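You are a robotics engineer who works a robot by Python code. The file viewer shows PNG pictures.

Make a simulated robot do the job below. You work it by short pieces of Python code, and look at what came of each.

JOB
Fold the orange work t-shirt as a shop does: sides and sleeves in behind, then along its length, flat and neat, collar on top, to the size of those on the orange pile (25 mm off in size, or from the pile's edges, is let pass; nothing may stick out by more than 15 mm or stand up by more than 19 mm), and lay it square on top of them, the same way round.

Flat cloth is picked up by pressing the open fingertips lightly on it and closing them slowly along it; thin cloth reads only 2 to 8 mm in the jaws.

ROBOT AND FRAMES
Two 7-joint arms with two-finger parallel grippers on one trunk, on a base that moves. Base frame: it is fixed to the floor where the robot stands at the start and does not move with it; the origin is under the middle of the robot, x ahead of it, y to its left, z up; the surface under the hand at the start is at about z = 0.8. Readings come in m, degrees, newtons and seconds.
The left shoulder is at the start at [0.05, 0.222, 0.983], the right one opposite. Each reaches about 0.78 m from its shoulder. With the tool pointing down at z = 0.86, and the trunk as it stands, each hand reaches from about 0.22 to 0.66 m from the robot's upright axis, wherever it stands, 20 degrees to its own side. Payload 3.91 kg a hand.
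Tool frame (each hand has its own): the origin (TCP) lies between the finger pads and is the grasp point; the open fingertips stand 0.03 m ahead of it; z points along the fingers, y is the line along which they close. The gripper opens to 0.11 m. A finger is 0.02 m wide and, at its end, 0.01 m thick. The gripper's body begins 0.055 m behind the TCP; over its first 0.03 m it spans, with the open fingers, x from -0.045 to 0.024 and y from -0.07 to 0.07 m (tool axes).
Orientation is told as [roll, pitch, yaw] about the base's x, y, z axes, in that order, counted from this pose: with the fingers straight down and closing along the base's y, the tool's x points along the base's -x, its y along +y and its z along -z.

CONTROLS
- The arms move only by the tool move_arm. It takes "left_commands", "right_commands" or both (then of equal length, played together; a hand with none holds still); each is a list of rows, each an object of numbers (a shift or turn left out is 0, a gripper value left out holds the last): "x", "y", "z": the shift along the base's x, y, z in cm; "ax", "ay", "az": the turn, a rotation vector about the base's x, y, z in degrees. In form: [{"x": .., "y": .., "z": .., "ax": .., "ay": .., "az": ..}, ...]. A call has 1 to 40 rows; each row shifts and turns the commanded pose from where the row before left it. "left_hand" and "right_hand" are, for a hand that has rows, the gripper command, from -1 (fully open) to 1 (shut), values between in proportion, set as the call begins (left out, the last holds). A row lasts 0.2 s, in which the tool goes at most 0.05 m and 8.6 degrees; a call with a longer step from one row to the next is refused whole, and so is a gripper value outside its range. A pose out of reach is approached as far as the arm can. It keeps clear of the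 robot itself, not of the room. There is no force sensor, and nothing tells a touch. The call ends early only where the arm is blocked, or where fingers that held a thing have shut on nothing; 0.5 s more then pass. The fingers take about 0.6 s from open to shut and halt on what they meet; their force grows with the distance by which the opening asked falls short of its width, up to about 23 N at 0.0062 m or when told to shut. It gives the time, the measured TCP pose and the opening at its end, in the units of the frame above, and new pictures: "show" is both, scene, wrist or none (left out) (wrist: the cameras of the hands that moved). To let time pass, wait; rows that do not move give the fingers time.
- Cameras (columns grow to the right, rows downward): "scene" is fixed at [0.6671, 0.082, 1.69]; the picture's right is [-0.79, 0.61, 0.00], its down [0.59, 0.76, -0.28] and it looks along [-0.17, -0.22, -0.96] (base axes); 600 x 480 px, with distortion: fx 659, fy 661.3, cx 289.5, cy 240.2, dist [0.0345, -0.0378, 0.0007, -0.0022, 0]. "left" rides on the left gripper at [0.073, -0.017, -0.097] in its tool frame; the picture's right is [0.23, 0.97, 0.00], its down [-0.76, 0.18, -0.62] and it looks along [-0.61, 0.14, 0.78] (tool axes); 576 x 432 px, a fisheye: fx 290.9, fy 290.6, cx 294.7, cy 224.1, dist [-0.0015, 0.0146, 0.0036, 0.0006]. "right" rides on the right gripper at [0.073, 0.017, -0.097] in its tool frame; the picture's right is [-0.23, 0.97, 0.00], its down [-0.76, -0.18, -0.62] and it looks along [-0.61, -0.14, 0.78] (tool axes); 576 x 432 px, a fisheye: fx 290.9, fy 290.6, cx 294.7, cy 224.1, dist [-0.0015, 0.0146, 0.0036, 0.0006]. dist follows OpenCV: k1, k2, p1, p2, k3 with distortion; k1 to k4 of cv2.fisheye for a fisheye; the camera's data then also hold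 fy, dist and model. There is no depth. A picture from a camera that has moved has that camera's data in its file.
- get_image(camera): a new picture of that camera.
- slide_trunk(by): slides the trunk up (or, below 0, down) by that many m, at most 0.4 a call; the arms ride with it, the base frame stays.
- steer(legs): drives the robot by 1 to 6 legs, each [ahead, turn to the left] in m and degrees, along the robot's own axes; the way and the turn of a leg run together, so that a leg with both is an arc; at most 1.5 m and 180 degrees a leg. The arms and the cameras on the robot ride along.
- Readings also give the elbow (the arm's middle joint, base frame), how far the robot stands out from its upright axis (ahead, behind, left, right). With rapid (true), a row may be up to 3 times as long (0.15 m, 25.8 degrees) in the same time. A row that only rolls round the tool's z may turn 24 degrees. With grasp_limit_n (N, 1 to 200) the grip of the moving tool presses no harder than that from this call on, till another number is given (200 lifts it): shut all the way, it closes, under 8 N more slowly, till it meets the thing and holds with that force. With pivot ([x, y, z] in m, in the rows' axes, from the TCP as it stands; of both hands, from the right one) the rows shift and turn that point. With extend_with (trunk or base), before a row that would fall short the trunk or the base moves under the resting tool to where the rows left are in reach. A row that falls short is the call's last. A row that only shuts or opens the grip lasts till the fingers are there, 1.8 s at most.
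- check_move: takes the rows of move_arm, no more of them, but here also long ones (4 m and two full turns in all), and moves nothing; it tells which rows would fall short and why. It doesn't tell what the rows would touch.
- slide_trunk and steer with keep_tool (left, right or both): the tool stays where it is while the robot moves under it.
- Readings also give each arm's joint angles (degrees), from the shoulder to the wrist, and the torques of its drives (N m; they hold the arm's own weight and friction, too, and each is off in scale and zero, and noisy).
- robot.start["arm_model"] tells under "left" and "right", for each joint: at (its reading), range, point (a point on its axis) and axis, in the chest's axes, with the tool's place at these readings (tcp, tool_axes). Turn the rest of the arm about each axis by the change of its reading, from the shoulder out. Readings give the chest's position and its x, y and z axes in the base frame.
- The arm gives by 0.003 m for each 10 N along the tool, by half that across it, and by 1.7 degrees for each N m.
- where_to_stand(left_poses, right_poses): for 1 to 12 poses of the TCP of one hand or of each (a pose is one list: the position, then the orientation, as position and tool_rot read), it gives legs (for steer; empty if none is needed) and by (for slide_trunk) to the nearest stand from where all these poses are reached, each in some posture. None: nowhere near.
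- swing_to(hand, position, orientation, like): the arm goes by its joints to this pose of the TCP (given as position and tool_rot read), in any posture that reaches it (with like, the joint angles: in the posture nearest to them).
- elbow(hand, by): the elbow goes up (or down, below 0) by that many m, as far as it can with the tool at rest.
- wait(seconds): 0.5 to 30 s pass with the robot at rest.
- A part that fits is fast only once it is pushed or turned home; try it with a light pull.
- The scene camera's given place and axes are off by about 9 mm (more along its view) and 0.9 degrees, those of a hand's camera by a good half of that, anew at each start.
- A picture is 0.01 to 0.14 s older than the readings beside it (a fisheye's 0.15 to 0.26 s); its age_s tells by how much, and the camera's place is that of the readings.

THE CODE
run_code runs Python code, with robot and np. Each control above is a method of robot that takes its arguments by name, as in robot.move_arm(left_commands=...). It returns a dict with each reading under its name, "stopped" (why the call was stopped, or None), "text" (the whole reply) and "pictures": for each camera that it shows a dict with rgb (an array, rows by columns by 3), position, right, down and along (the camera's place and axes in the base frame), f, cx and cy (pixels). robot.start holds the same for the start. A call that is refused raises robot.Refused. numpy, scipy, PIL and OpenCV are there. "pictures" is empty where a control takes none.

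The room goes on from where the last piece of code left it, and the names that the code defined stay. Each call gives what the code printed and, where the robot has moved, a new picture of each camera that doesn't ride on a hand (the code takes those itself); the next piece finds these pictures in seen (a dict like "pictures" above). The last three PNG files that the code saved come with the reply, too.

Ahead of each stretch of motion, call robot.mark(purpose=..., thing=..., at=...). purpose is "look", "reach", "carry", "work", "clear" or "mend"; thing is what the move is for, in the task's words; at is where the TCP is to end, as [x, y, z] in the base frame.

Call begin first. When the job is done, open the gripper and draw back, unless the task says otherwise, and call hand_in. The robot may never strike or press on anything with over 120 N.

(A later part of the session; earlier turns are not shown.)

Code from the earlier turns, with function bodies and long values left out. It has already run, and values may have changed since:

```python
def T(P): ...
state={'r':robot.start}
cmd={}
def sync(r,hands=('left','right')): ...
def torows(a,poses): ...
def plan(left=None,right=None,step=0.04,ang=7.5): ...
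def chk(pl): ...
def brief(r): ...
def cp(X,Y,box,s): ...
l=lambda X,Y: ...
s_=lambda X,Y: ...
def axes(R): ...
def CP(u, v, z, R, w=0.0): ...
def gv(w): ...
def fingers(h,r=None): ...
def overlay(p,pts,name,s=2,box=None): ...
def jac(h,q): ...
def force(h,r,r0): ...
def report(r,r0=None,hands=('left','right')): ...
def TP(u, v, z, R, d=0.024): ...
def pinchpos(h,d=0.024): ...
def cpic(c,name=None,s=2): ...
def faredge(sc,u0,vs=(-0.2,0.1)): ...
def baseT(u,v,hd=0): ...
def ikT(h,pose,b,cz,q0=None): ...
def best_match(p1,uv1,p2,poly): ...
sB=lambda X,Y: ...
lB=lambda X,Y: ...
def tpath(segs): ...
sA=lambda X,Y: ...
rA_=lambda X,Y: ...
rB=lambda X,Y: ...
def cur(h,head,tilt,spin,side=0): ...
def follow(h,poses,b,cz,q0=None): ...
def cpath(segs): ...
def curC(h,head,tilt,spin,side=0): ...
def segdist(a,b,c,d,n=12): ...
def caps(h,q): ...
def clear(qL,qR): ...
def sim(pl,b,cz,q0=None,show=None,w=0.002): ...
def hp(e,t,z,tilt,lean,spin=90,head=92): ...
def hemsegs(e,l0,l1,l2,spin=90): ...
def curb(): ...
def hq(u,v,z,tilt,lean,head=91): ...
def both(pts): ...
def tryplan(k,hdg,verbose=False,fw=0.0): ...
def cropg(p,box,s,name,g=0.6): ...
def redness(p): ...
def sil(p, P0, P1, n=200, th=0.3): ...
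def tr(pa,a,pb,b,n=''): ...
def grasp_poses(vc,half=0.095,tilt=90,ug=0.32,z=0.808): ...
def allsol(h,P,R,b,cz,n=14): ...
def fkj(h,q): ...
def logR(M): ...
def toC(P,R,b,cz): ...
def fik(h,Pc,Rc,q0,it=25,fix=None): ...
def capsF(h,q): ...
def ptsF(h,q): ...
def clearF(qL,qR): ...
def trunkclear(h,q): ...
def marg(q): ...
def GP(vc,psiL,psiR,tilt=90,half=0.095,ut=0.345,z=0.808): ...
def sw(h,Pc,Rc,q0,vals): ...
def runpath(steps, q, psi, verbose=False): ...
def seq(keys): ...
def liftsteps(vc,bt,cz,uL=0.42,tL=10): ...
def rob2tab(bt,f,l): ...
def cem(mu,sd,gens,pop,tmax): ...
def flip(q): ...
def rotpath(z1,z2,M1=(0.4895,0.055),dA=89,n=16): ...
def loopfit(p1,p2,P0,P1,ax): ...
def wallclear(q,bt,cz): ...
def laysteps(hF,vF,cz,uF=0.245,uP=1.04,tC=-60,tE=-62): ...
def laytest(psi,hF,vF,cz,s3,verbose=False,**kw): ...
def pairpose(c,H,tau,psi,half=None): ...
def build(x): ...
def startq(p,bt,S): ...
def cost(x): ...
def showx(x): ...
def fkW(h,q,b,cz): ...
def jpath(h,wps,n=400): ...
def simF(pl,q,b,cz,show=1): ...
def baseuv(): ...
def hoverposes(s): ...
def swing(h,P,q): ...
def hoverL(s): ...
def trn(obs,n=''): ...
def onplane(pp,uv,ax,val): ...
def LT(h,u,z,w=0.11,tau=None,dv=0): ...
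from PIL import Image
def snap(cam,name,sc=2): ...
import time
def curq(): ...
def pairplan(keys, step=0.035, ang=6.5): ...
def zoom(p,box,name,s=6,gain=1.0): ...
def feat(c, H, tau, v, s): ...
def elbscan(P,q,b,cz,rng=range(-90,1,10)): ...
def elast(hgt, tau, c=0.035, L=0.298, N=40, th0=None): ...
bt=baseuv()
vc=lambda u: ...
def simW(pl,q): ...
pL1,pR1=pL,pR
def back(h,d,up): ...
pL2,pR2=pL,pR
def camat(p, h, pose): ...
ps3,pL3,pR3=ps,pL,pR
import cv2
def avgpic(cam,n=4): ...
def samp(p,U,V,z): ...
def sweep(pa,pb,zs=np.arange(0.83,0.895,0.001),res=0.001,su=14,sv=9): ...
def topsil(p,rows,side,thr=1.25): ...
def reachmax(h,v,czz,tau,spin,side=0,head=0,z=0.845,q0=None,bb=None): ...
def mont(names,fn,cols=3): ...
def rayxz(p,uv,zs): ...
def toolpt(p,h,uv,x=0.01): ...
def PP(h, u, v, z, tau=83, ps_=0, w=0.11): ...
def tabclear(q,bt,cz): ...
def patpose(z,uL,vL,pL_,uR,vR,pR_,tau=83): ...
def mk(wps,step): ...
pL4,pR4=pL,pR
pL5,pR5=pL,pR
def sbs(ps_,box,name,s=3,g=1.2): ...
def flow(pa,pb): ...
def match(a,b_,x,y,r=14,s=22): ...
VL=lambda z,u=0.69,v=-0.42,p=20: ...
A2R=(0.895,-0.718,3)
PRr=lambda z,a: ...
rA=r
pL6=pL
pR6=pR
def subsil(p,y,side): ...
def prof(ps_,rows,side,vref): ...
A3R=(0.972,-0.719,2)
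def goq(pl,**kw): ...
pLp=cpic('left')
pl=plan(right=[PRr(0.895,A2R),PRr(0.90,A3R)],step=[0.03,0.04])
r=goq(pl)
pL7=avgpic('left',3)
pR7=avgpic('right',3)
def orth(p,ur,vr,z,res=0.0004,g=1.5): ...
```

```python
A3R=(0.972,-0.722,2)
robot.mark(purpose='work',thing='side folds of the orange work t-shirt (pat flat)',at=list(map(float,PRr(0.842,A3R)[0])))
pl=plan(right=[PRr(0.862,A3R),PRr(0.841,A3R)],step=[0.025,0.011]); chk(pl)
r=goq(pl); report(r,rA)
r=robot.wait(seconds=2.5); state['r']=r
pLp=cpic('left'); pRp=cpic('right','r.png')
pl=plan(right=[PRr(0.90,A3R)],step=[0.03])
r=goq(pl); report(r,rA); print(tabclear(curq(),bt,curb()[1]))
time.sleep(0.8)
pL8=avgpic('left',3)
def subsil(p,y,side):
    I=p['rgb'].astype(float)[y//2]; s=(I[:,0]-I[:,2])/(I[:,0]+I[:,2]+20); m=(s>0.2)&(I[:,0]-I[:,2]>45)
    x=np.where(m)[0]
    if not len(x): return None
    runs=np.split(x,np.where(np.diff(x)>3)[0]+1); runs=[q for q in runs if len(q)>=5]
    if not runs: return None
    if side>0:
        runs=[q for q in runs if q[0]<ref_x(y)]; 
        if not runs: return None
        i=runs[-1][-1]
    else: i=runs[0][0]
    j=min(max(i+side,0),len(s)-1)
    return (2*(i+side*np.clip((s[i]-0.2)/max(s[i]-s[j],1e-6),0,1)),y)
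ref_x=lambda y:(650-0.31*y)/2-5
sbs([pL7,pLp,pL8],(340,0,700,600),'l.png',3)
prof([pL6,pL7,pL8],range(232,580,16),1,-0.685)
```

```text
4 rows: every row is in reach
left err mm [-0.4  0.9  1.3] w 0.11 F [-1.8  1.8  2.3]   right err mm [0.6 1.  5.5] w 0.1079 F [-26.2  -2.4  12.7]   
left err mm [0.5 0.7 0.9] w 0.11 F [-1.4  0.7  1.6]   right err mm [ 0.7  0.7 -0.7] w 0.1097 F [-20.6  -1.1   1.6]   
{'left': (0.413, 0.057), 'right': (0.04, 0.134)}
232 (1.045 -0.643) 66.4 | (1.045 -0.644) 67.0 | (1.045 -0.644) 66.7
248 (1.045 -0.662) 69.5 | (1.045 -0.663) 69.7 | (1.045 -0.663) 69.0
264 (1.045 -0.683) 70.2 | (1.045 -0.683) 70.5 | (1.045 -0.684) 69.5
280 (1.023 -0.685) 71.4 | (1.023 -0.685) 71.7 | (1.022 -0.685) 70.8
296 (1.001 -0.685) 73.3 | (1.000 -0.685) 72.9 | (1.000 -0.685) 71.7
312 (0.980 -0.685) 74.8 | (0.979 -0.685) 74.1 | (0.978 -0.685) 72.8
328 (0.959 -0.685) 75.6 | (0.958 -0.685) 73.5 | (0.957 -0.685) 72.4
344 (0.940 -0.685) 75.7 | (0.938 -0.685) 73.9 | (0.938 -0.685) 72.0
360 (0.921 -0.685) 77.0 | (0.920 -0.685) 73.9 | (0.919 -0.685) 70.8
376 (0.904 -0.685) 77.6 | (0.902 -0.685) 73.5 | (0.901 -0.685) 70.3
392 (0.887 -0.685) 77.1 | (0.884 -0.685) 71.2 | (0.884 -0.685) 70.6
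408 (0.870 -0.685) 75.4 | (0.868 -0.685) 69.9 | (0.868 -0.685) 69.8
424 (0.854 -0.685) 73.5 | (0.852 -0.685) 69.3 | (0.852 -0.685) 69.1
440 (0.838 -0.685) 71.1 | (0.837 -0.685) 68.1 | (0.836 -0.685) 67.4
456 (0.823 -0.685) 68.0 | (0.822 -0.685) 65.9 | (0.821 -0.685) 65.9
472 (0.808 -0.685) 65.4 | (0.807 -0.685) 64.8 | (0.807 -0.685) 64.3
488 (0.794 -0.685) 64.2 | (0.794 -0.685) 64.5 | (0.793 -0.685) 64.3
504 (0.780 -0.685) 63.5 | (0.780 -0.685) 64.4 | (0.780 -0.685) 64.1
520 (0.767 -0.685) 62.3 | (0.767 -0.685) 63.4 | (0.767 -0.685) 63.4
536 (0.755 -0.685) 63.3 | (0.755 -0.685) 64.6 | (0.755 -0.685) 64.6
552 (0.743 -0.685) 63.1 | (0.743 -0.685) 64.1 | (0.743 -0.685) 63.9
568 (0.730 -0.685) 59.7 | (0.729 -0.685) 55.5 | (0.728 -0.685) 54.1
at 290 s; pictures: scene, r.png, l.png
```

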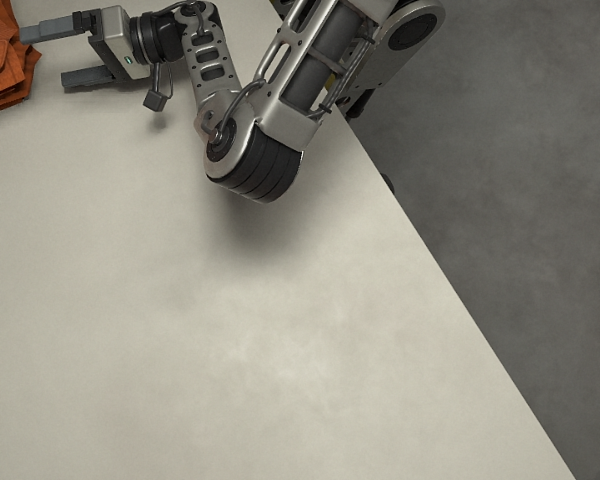

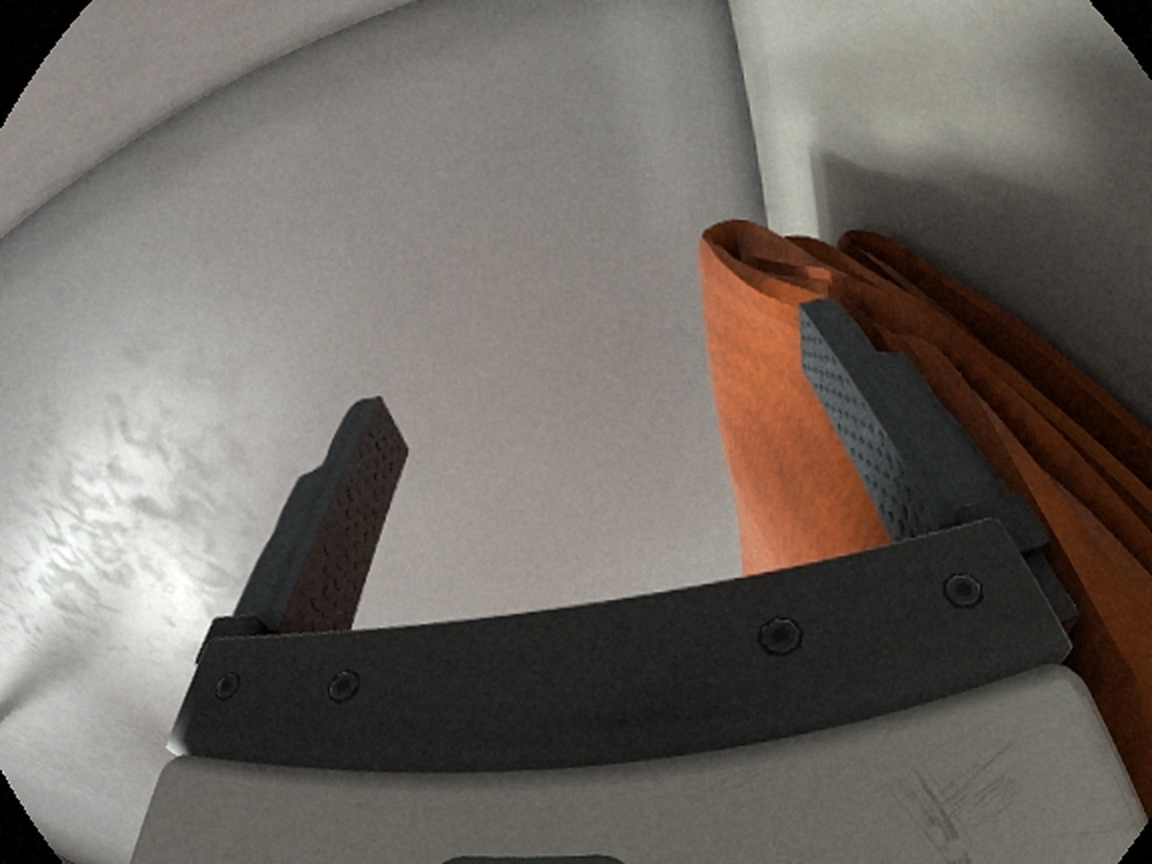

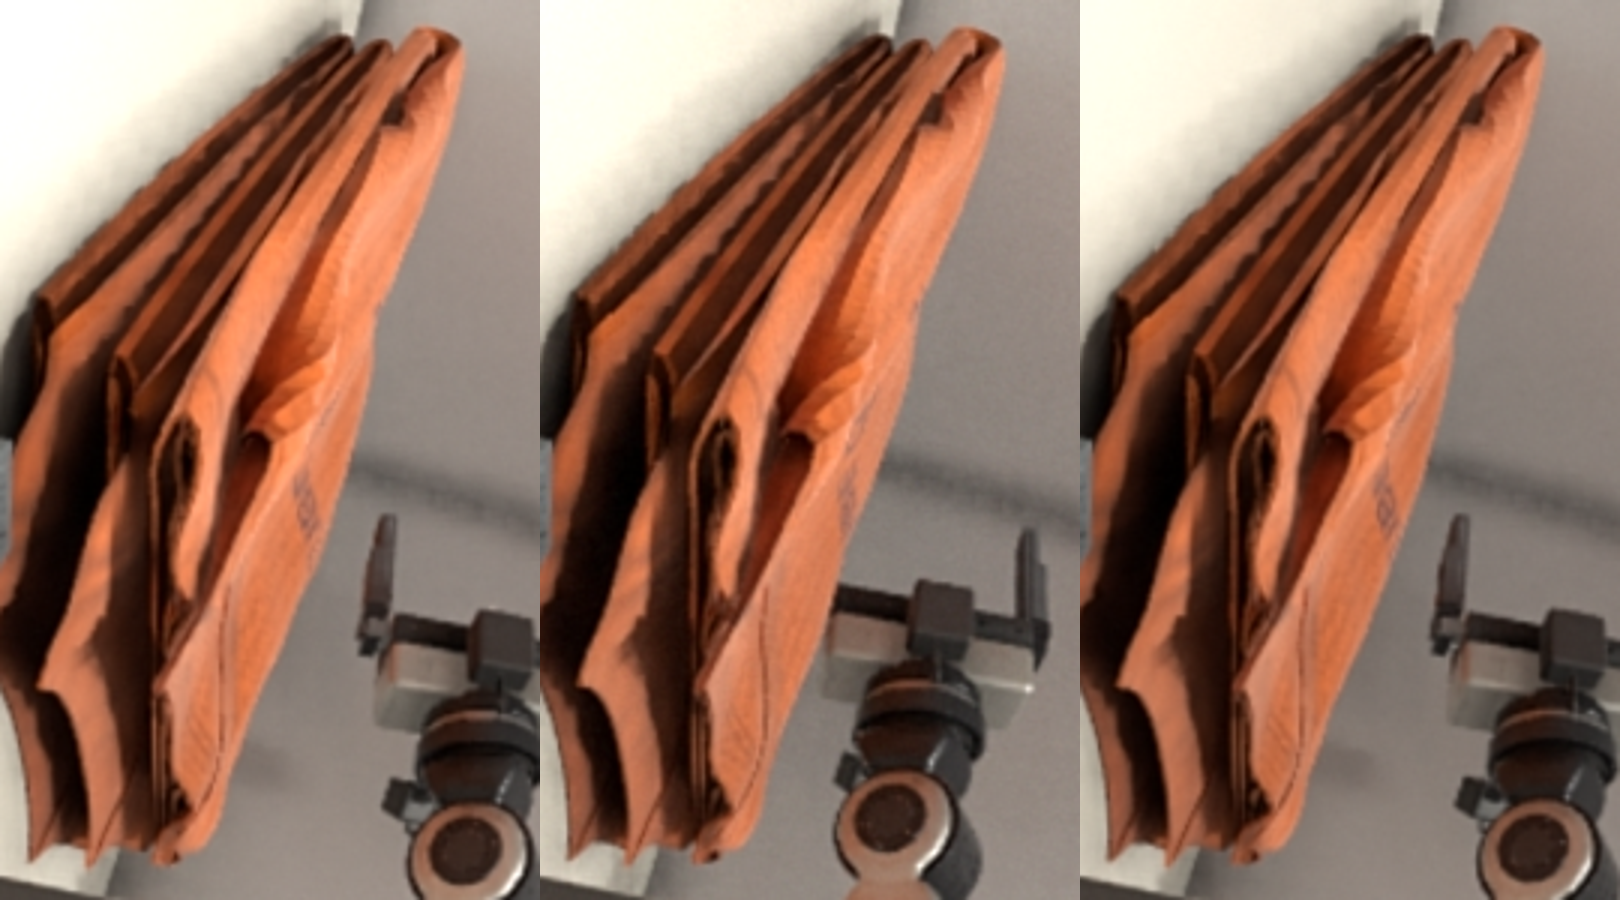

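```python
A4R=(0.975,-0.685,2)
robot.mark(purpose='work',thing='side folds of the orange work t-shirt (pat flat)',at=list(map(float,PRr(0.842,A4R)[0])))
pl=plan(right=[PRr(0.892,A4R),PRr(0.862,A4R),PRr(0.842,A4R)],step=[0.04,0.03,0.011]); chk(pl)
r=goq(pl); report(r,rA)
pLp=cpic('left'); pRp=cpic('right','r.png')
pl=plan(right=[PRr(0.90,A4R)],step=[0.03])
r=goq(pl); report(r,rA); print(tabclear(curq(),bt,curb()[1]))
time.sleep(0.8)
pL9=avgpic('left',3)
sbs([pL8,pLp,pL9],(340,0,700,600),'l.png',3)
prof([pL6,pL8,pL9],range(136,580,16),1,-0.685)
```

```text
4 rows: every row is in reach
left err mm [-0.6  0.7  1.4] w 0.11 F [-1.4  1.6  1.8]   right err mm [1.2 1.2 6.4] w 0.1076 F [-30.8  -6.2  15.1]   
left err mm [0.6 0.7 0.9] w 0.11 F [-0.8  0.1  0.9]   right err mm [ 0.4  0.6 -0.5] w 0.1097 F [-12.4  -2.8   0.2]   
{'left': (0.413, 0.057), 'right': (0.078, 0.128)}
136 (1.045 -0.537) 72.2 | (1.045 -0.537) 72.4 | (1.045 -0.537) 72.5
152 (1.045 -0.553) 70.9 | (1.045 -0.554) 70.9 | (1.045 -0.554) 70.9
168 (1.045 -0.570) 69.4 | (1.045 -0.571) 69.3 | (1.045 -0.571) 69.2
184 (1.045 -0.588) 67.4 | (1.045 -0.589) 67.4 | (1.045 -0.588) 67.6
200 (1.045 -0.606) 65.5 | (1.045 -0.607) 64.6 | (1.045 -0.607) 65.4
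216 (1.045 -0.625) 63.8 | (1.045 -0.626) 64.2 | (1.045 -0.626) 63.9
232 (1.045 -0.643) 66.4 | (1.045 -0.644) 66.7 | (1.045 -0.644) 66.3
248 (1.045 -0.662) 69.5 | (1.045 -0.663) 69.0 | (1.045 -0.663) 68.6
264 (1.045 -0.683) 70.2 | (1.045 -0.684) 69.5 | (1.045 -0.684) 68.0
280 (1.023 -0.685) 71.4 | (1.022 -0.685) 70.8 | (1.022 -0.685) 69.1
296 (1.001 -0.685) 73.3 | (1.000 -0.685) 71.7 | (0.999 -0.685) 70.3
312 (0.980 -0.685) 74.8 | (0.978 -0.685) 72.8 | (0.978 -0.685) 70.9
328 (0.959 -0.685) 75.6 | (0.957 -0.685) 72.4 | (0.957 -0.685) 69.9
344 (0.940 -0.685) 75.7 | (0.938 -0.685) 72.0 | (0.937 -0.685) 69.4
360 (0.921 -0.685) 77.0 | (0.919 -0.685) 70.8 | (0.918 -0.685) 68.6
376 (0.904 -0.685) 77.6 | (0.901 -0.685) 70.3 | (0.900 -0.685) 68.5
392 (0.887 -0.685) 77.1 | (0.884 -0.685) 70.6 | (0.884 -0.685) 69.4
408 (0.870 -0.685) 75.4 | (0.868 -0.685) 69.8 | (0.868 -0.685) 69.1
424 (0.854 -0.685) 73.5 | (0.852 -0.685) 69.1 | (0.852 -0.685) 68.0
440 (0.838 -0.685) 71.1 | (0.836 -0.685) 67.4 | (0.836 -0.685) 66.9
456 (0.823 -0.685) 68.0 | (0.821 -0.685) 65.9 | (0.822 -0.685) 65.8
472 (0.808 -0.685) 65.4 | (0.807 -0.685) 64.3 | (0.807 -0.685) 64.4
488 (0.794 -0.685) 64.2 | (0.793 -0.685) 64.3 | (0.794 -0.685) 64.4
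504 (0.780 -0.685) 63.5 | (0.780 -0.685) 64.1 | (0.780 -0.685) 63.8
520 (0.767 -0.685) 62.3 | (0.767 -0.685) 63.4 | (0.767 -0.685) 63.3
536 (0.755 -0.685) 63.3 | (0.755 -0.685) 64.6 | (0.755 -0.685) 64.2
552 (0.743 -0.685) 63.1 | (0.743 -0.685) 63.9 | (0.743 -0.685) 63.4
568 (0.730 -0.685) 59.7 | (0.728 -0.685) 54.1 | (0.728 -0.685) 53.5
at 292 s; pictures: scene, r.png, l.png
```

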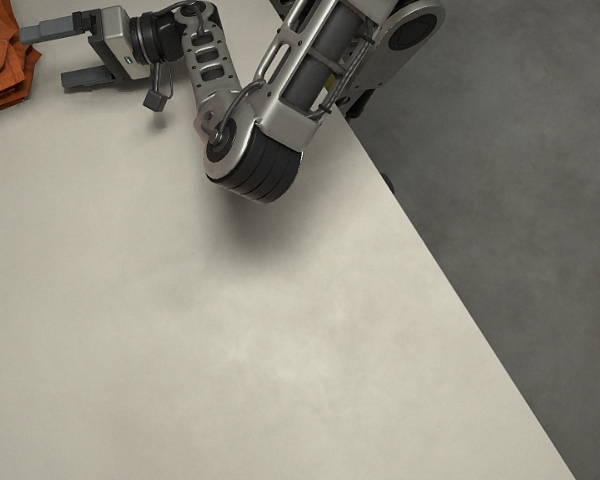

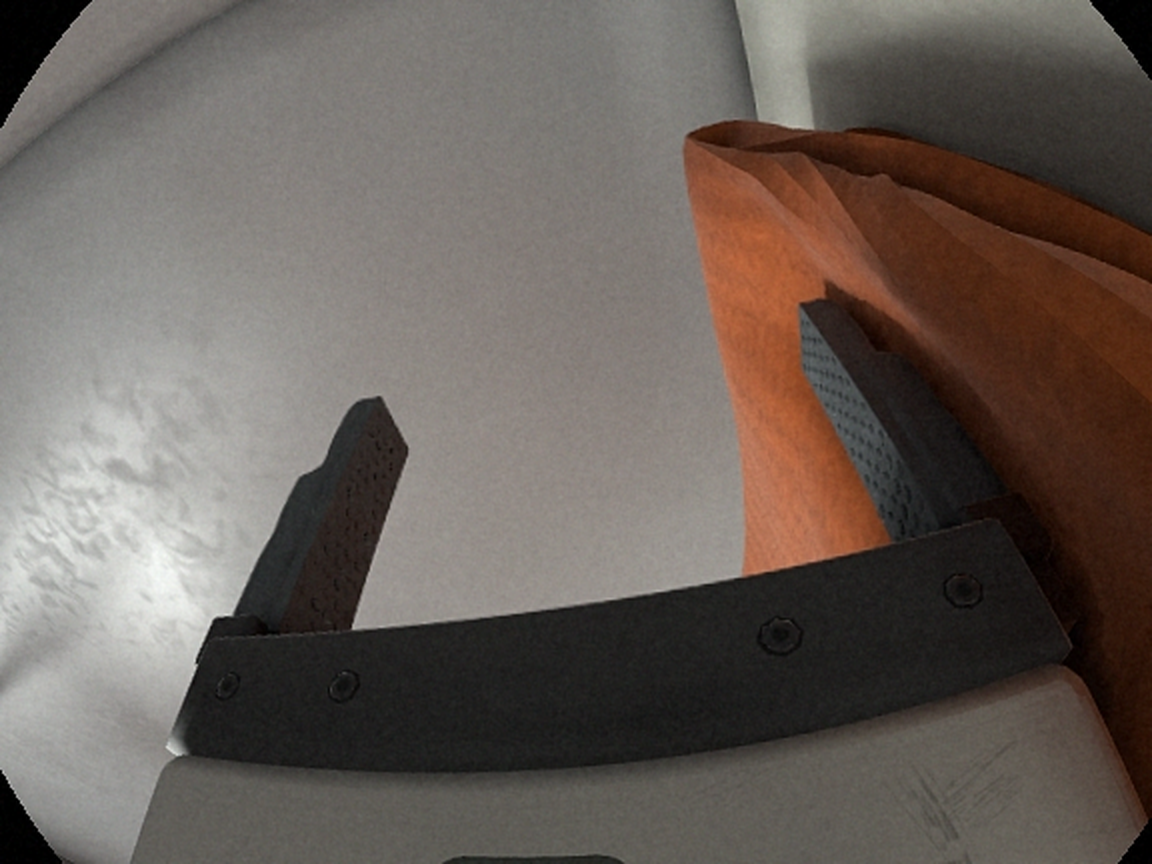

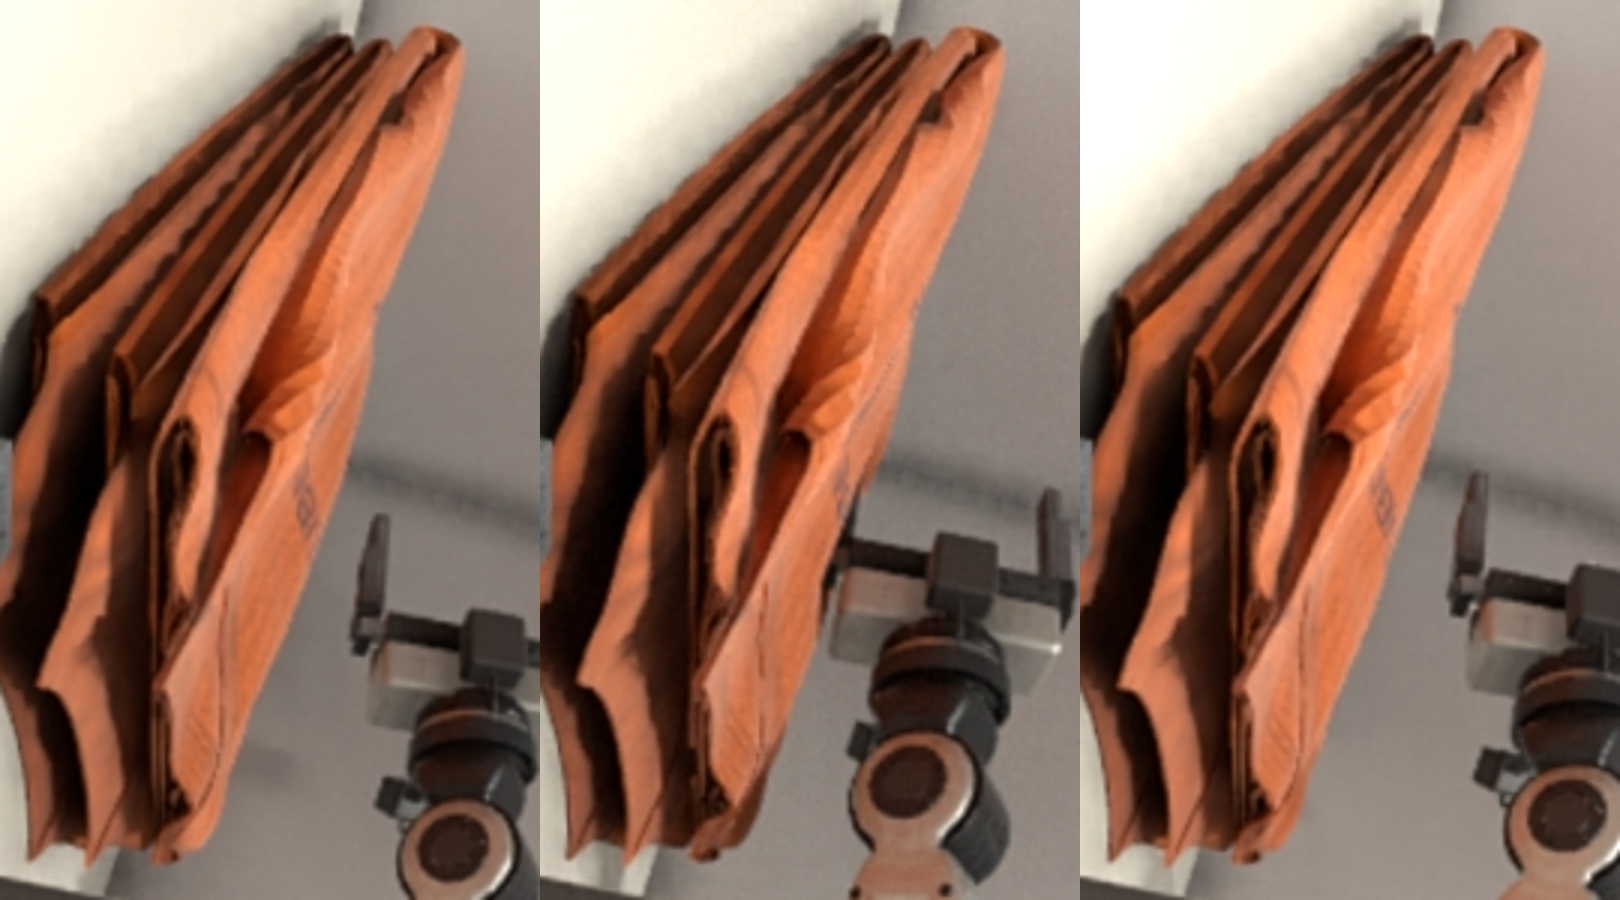

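```python
PLl=lambda z,a:PP('left',a[0],a[1],z,83,a[2])
A2L=(0.895,-0.455,0); A3L=(0.972,-0.460,2); A4L=(0.972,-0.482,2)
robot.mark(purpose='work',thing='side folds of the orange work t-shirt (pat flat)',at=list(map(float,PLl(0.842,A2L)[0])))
pl=plan(left=[VL(0.895,0.71,-0.425,16),PLl(0.905,(0.85,-0.45,3)),PLl(0.893,A2L),PLl(0.862,A2L),PLl(0.841,A2L)],step=[0.04,0.045,0.03,0.03,0.011]); chk(pl)
r=goq(pl); report(r,rA)
pLp=cpic('left','a.png')
pl=plan(left=[PLl(0.893,A2L),PLl(0.895,A3L),PLl(0.862,A3L),PLl(0.841,A3L)],step=[0.03,0.04,0.02,0.011]); c=chk(pl)
if 'fall short' not in c['text']:
    r=goq(pl); report(r,rA)
    pLp2=cpic('left','l.png'); pRp=cpic('right','r.png')
```

```text
12 rows: every row is in reach
left err mm [0.8 0.9 6.1] w 0.1074 F [-19.3   6.1  11.8]   right err mm [-0.8  0.6  0.3] w 0.1097 F [-16.2  -3.3   1.2]   
8 rows: every row is in reach
left err mm [0.7 0.6 6.4] w 0.1074 F [-24.7   5.4  10.9]   right err mm [-0.9  0.6  0.5] w 0.1097 F [-19.2  -3.5   2.1]
at 297 s; pictures: scene, a.png, l.png, r.png
```

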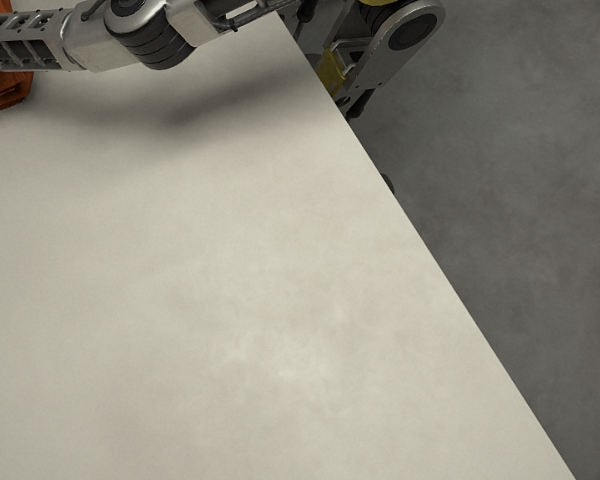

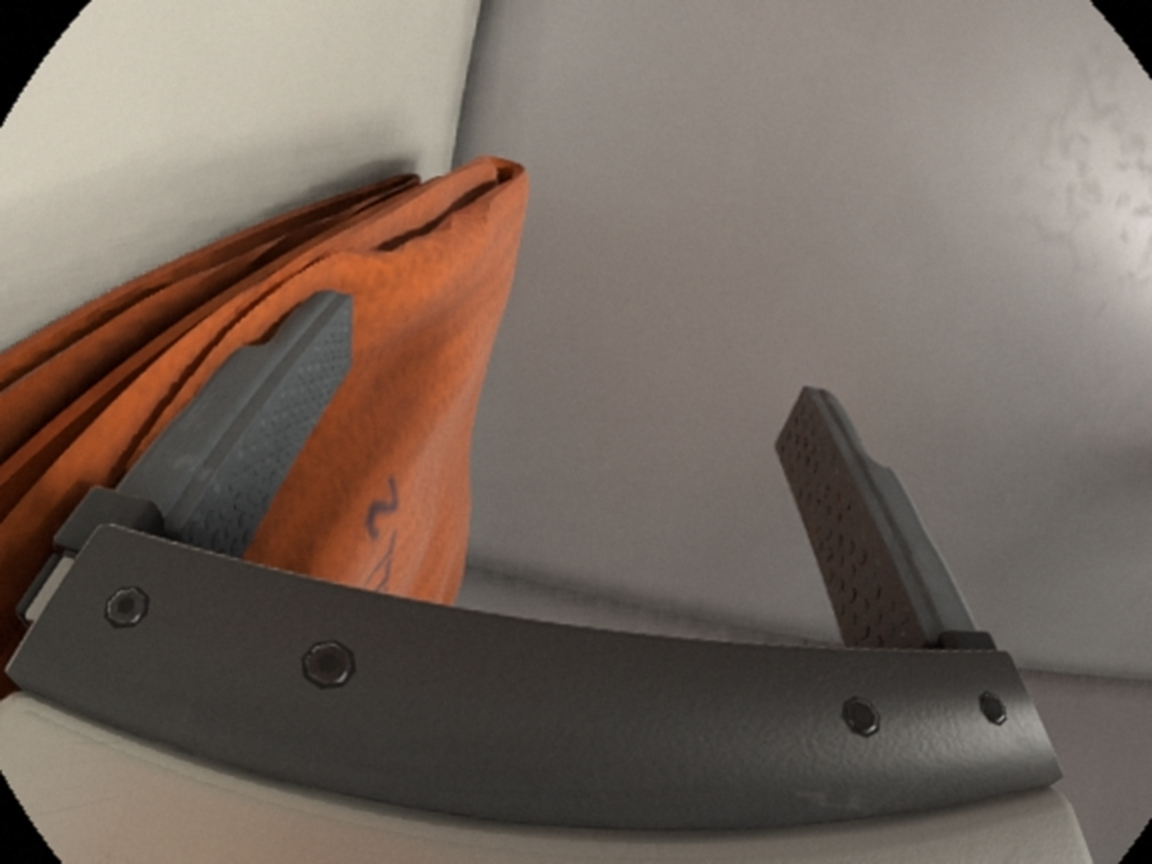

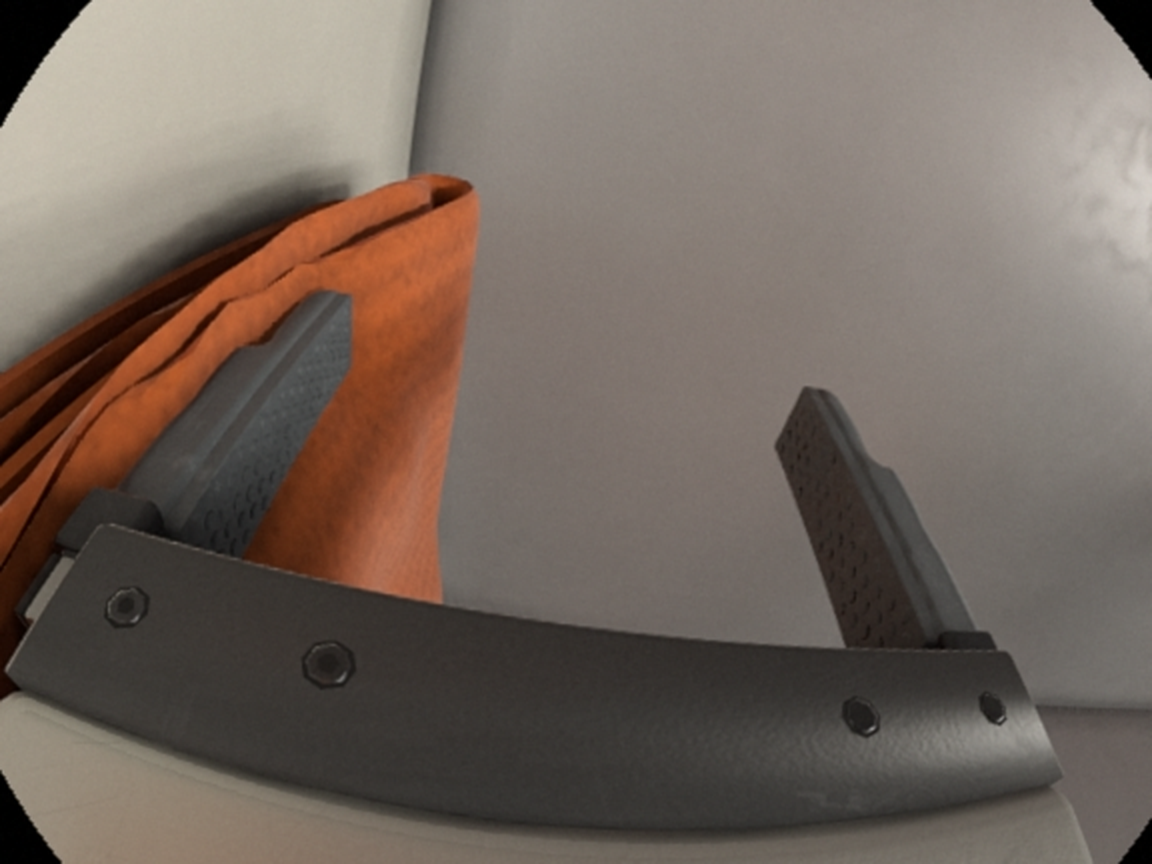

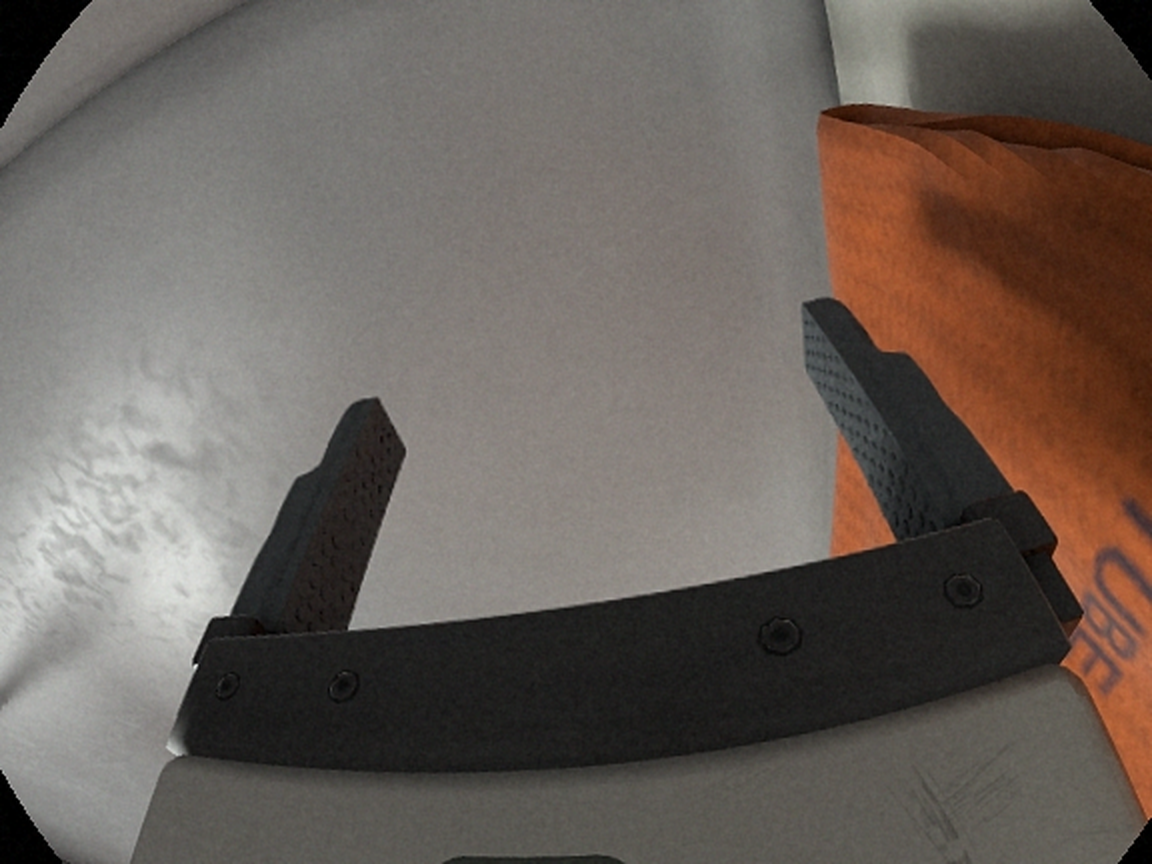

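```python
A4L=(0.972,-0.488,2); HL=(0.997,-0.475,2); HR=(0.997,-0.705,2)
pl=plan(left=[PLl(0.89,A3L),PLl(0.888,A4L),PLl(0.862,A4L),PLl(0.842,A4L)],step=[0.03,0.04,0.03,0.011]); c=chk(pl)
if 'fall short' not in c['text']:
    r=goq(pl); report(r,rA)
    pl=plan(left=[PLl(0.885,A4L),PLl(0.898,HL)],right=[cmd['right'],PRr(0.898,HR)],step=[0.025,0.025]); c=chk(pl)
    if 'fall short' not in c['text']:
        r=goq(pl); report(r,rA)
pL=cpic('left','l.png')
b,cz=curb(); q=curq(); print(q)
for czz in (1.15,1.12,1.09,1.06,1.04,1.02):
    e={}
    for h in q: q[h],e[h]=fik(h,*toC(*cmd[h],b,czz),q[h],80)
    print(czz,q['left'].astype(int).tolist(),q['right'].astype(int).tolist(),tabclear(q,bt,czz))
    for u in (1.03,1.04,1.05):
        q2={}
        for h in q: q2[h],e[h]=fik(h,*toC(*PP(h,u,{'left':-0.47,'right':-0.712}[h],0.842,83,2),b,czz),q[h],80)
        print('     ',u,[round(e[h]*1000) for h in e],q2['left'][3].round(),q2['right'][3].round(),tabclear(q2,bt,czz))
```

```text
6 rows: every row is in reach
left err mm [0.5 0.6 5.9] w 0.1082 F [22.1 -5.1 -6.9]   right err mm [-0.3  0.9  0.3] w 0.1097 F [-18.7  -3.1   1.3]   
4 rows: every row is in reach
left err mm [0.5 0.5 0.8] w 0.11 F [-10.5   3.   -2.2]   right err mm [ 0.1  1.2 -0.2] w 0.1097 F [-28.3  -3.    3.1]   
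{'left': array([ 69.6,  -9.3, -87.1,  22.9, -23.6, -36.9,  17.5]), 'right': array([ 53.3,   3.7, -15.6,  37.2, -16.8,  -7.1, -58.7])}
1.15 [70, -3, -84, 34, -19, -41, 10] [53, 7, -22, 44, -10, -13, -57] {'left': (0.338, 0.133), 'right': (0.058, 0.132)}
      1.03 [27, 20] 8.0 8.0 {'left': (0.355, 0.088), 'right': (0.053, 0.085)}
      1.04 [35, 29] 8.0 8.0 {'left': (0.358, 0.091), 'right': (0.054, 0.089)}
      1.05 [43, 39] 8.0 8.0 {'left': (0.361, 0.093), 'right': (0.055, 0.092)}
1.12 [73, -1, -83, 40, -14, -44, 4] [54, 9, -25, 48, -5, -18, -58] {'left': (0.338, 0.133), 'right': (0.058, 0.109)}
      1.03 [17, 10] 8.0 8.0 {'left': (0.35, 0.083), 'right': (0.052, 0.081)}
      1.04 [25, 20] 8.0 8.0 {'left': (0.354, 0.086), 'right': (0.053, 0.084)}
      1.05 [34, 29] 8.0 8.0 {'left': (0.358, 0.088), 'right': (0.054, 0.087)}
1.09 [75, 0, -82, 44, -10, -46, 0] [56, 11, -27, 52, -1, -22, -59] {'left': (0.338, 0.133), 'right': (0.058, 0.089)}
      1.03 [9, 2] 8.0 8.0 {'left': (0.347, 0.08), 'right': (0.052, 0.078)}
      1.04 [17, 11] 8.0 8.0 {'left': (0.351, 0.082), 'right': (0.053, 0.081)}
      1.05 [26, 21] 8.0 8.0 {'left': (0.354, 0.084), 'right': (0.053, 0.083)}
1.06 [78, 1, -80, 47, -6, -48, -3] [59, 12, -29, 54, 2, -26, -61] {'left': (0.338, 0.133), 'right': (0.058, 0.07)}
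      1.03 [2, 0] 8.0 24.0 {'left': (0.344, 0.078), 'right': (0.051, 0.077)}
      1.04 [10, 4] 8.0 8.0 {'left': (0.348, 0.08), 'right': (0.052, 0.078)}
      1.05 [19, 14] 8.0 8.0 {'left': (0.351, 0.082), 'right': (0.053, 0.08)}
1.04 [79, 1, -80, 48, -4, -49, -6] [61, 12, -29, 55, 4, -29, -62] {'left': (0.338, 0.133), 'right': (0.058, 0.059)}
      1.03 [0, 0] 18.0 29.0 {'left': (0.343, 0.077), 'right': (0.051, 0.077)}
      1.04 [7, 0] 8.0 10.0 {'left': (0.346, 0.079), 'right': (0.051, 0.077)}
      1.05 [15, 10] 8.0 8.0 {'left': (0.35, 0.08), 'right': (0.052, 0.079)}
1.02 [81, 2, -79, 49, -1, -49, -8] [62, 13, -30, 56, 6, -31, -63] {'left': (0.338, 0.126), 'right': (0.058, 0.048)}
      1.03 [0, 0] 24.0 32.0 {'left': (0.343, 0.077), 'right': (0.051, 0.069)}
      1.04 [3, 0] 8.0 20.0 {'left': (0.344, 0.078), 'right': (0.051, 0.077)}
      1.05 [12, 7] 8.0 8.0 {'left': (0.348, 0.079), 'right': (0.052, 0.078)}
at 300 s; pictures: scene, l.png
```

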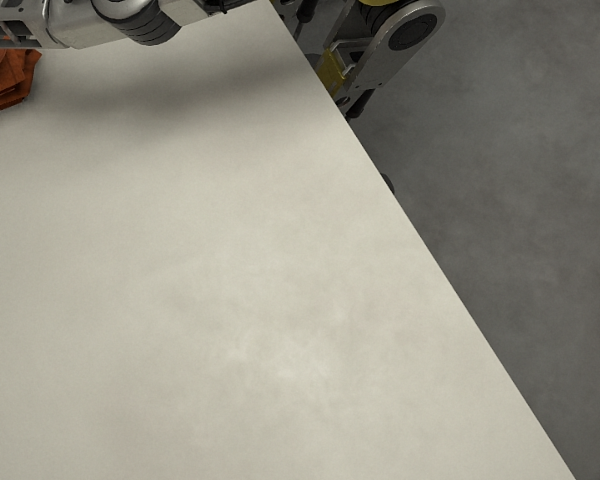

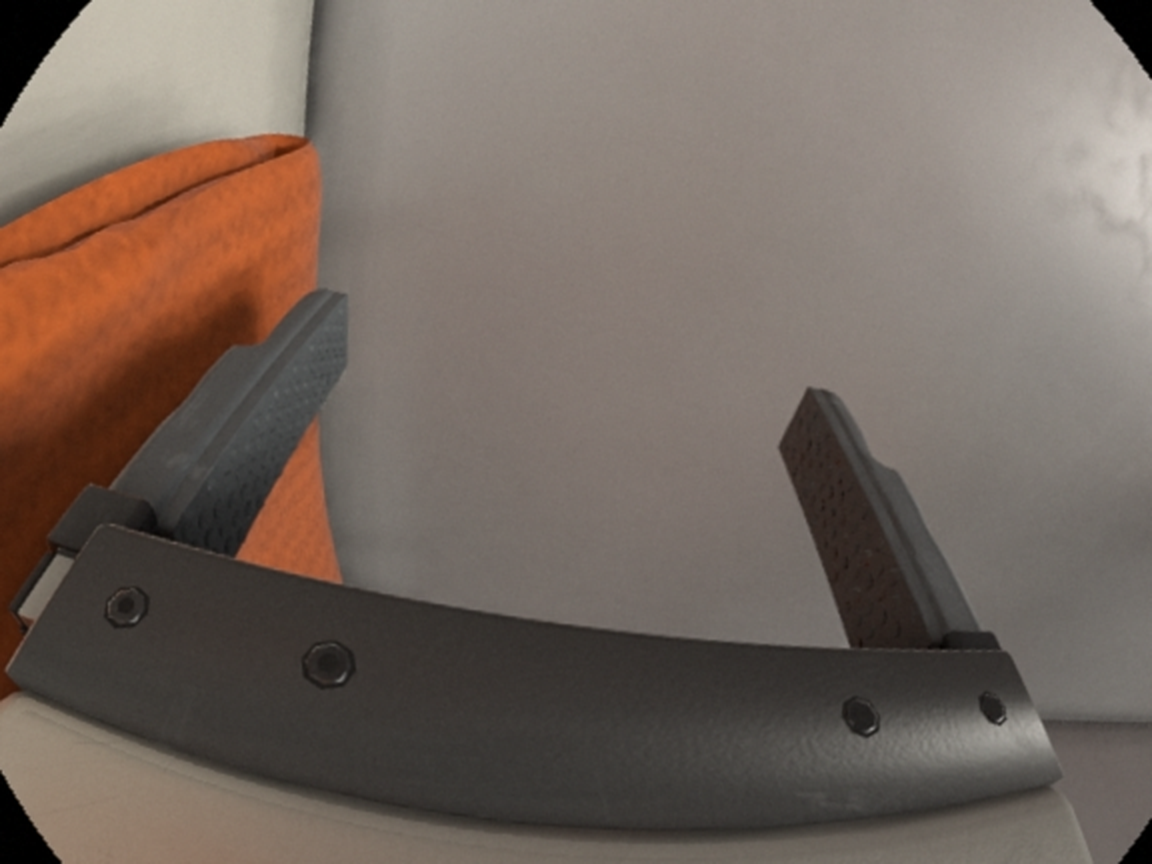

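```python
robot.mark(purpose='work',thing='fold end of the orange work t-shirt (pat flat)',at=list(map(float,PRr(0.842,(1.04,-0.712,4))[0])))
r=robot.slide_trunk(by=-0.145,keep_tool='both'); state['r']=r; brief(r); report(r); b,cz=curb(); bt=baseuv(); print(bt,tabclear(curq(),bt,cz),r['stands out'])
for uL,uR in ((1.035,1.04),(1.042,1.045),(1.05,1.05)):
    A5L=(uL,-0.468,14); A5R=(uR,-0.712,5)
    pl=plan(left=[PLl(0.893,A5L),PLl(0.862,A5L),PLl(0.842,A5L)],right=[PRr(0.893,A5R),PRr(0.862,A5R),PRr(0.842,A5R)],step=[0.03,0.02,0.011]); c=chk(pl)
```

```text
t 303.2 stopped None base [0.1636, -0.4509, -14.8] chest z 1.0296
  left uvz [ 0.9757 -0.472   0.9678] rot [83.0, -0.1, -101.7] w 0.11 q [81.8, 1.1, -80.7, 47.0, -2.0, -48.7, -7.4] tq [11.58, -1.13, 4.73, 1.22, -0.69, 0.41, -0.08]
  right uvz [ 0.9755 -0.7028  0.9666] rot [-83.1, 0.4, 77.9] w 0.1097 q [62.3, 12.3, -28.8, 54.8, 4.9, -29.6, -63.8] tq [15.28, 0.13, 3.28, 5.51, -0.46, 0.92, -0.02]
left err mm [0.5 1.4 1.6] w 0.11 F    right err mm [0.3 0.6 0.4] w 0.1097 F    
(np.float64(0.22918603029805878), np.float64(-0.42136627002670407), np.float64(-6.200000000000001)) {'left': (0.336, 0.135), 'right': (0.057, 0.054)} [0.81, 0.29, 0.29, 0.34]
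6 rows: every row is in reach
6 rows: right hand would fall short: row 4 (row 4: the arm is stretched; short by 0.016 m and 0.0 degrees; the last pose is in reach with the trunk moved by -0.05 m; with extend_with the robot looks for a place from which the rows are in reach)
6 rows: left hand would fall short: row 4 (row 4: the arm is stretched; short by 0.016 m and 0.0 degrees; the last pose is in reach with the trunk moved by -0.05 m; with extend_with the robot looks for a place from which the rows are in reach)
right hand would fall short: row 2, 4, 6 (row 2: joint 4 at its end (1 is at the shoulder); short by 0.006 m and 0.0 degrees; no clear posture reaches the last pose from here; it does with the base 0.1 m ahead and 0.0 to the left; with extend_with the robot looks for a place from which the rows are in reach)
at 303 s; pictures: scene
```

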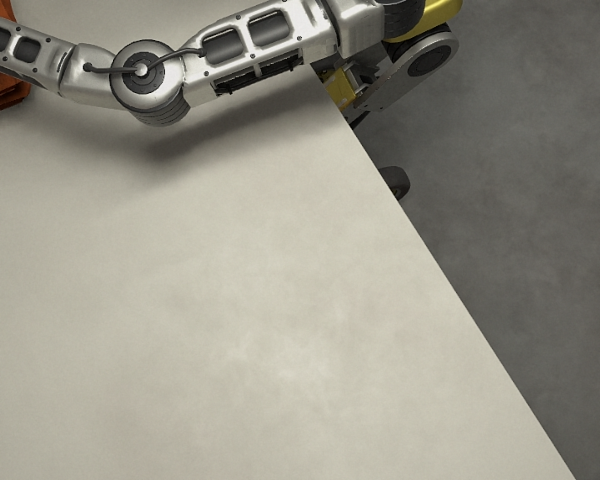

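```python
rA=state['r']
A5L=(1.04,-0.468,14); A5R=(1.038,-0.712,4)
pl=plan(left=[PLl(0.893,A5L),PLl(0.862,A5L),PLl(0.842,A5L)],right=[PRr(0.893,A5R),PRr(0.862,A5R),PRr(0.842,A5R)],step=[0.03,0.02,0.011]); c=chk(pl)
if 'fall short' not in c['text']:
    r=goq(pl); report(r); brief(r)
    pL=cpic('left','l.png'); pR=cpic('right','r.png')
```

```text
6 rows: every row is in reach
left err mm [0.1 1.  6.3] w 0.1084 F    right err mm [-0.2  1.2  5.6] w 0.1084 F    
t 304.7 stopped None base [0.1636, -0.4509, -14.8] chest z 1.0299
  left uvz [ 1.0193 -0.4592  0.9164] rot [83.7, -1.7, -113.9] w 0.1084 q [78.2, -5.1, -76.6, 19.6, -16.4, -14.9, 2.3] tq [8.12, -1.67, 1.65, 1.04, 0.01, 0.35, -0.04]
  right uvz [ 1.016  -0.7082  0.9158] rot [-83.7, 0.5, 76.4] w 0.1084 q [74.3, 0.7, -19.2, 13.9, -17.4, -4.7, -54.3] tq [12.28, -0.95, 0.95, 2.95, -0.08, -0.11, 0.18]
at 305 s; pictures: scene, l.png, r.png
```

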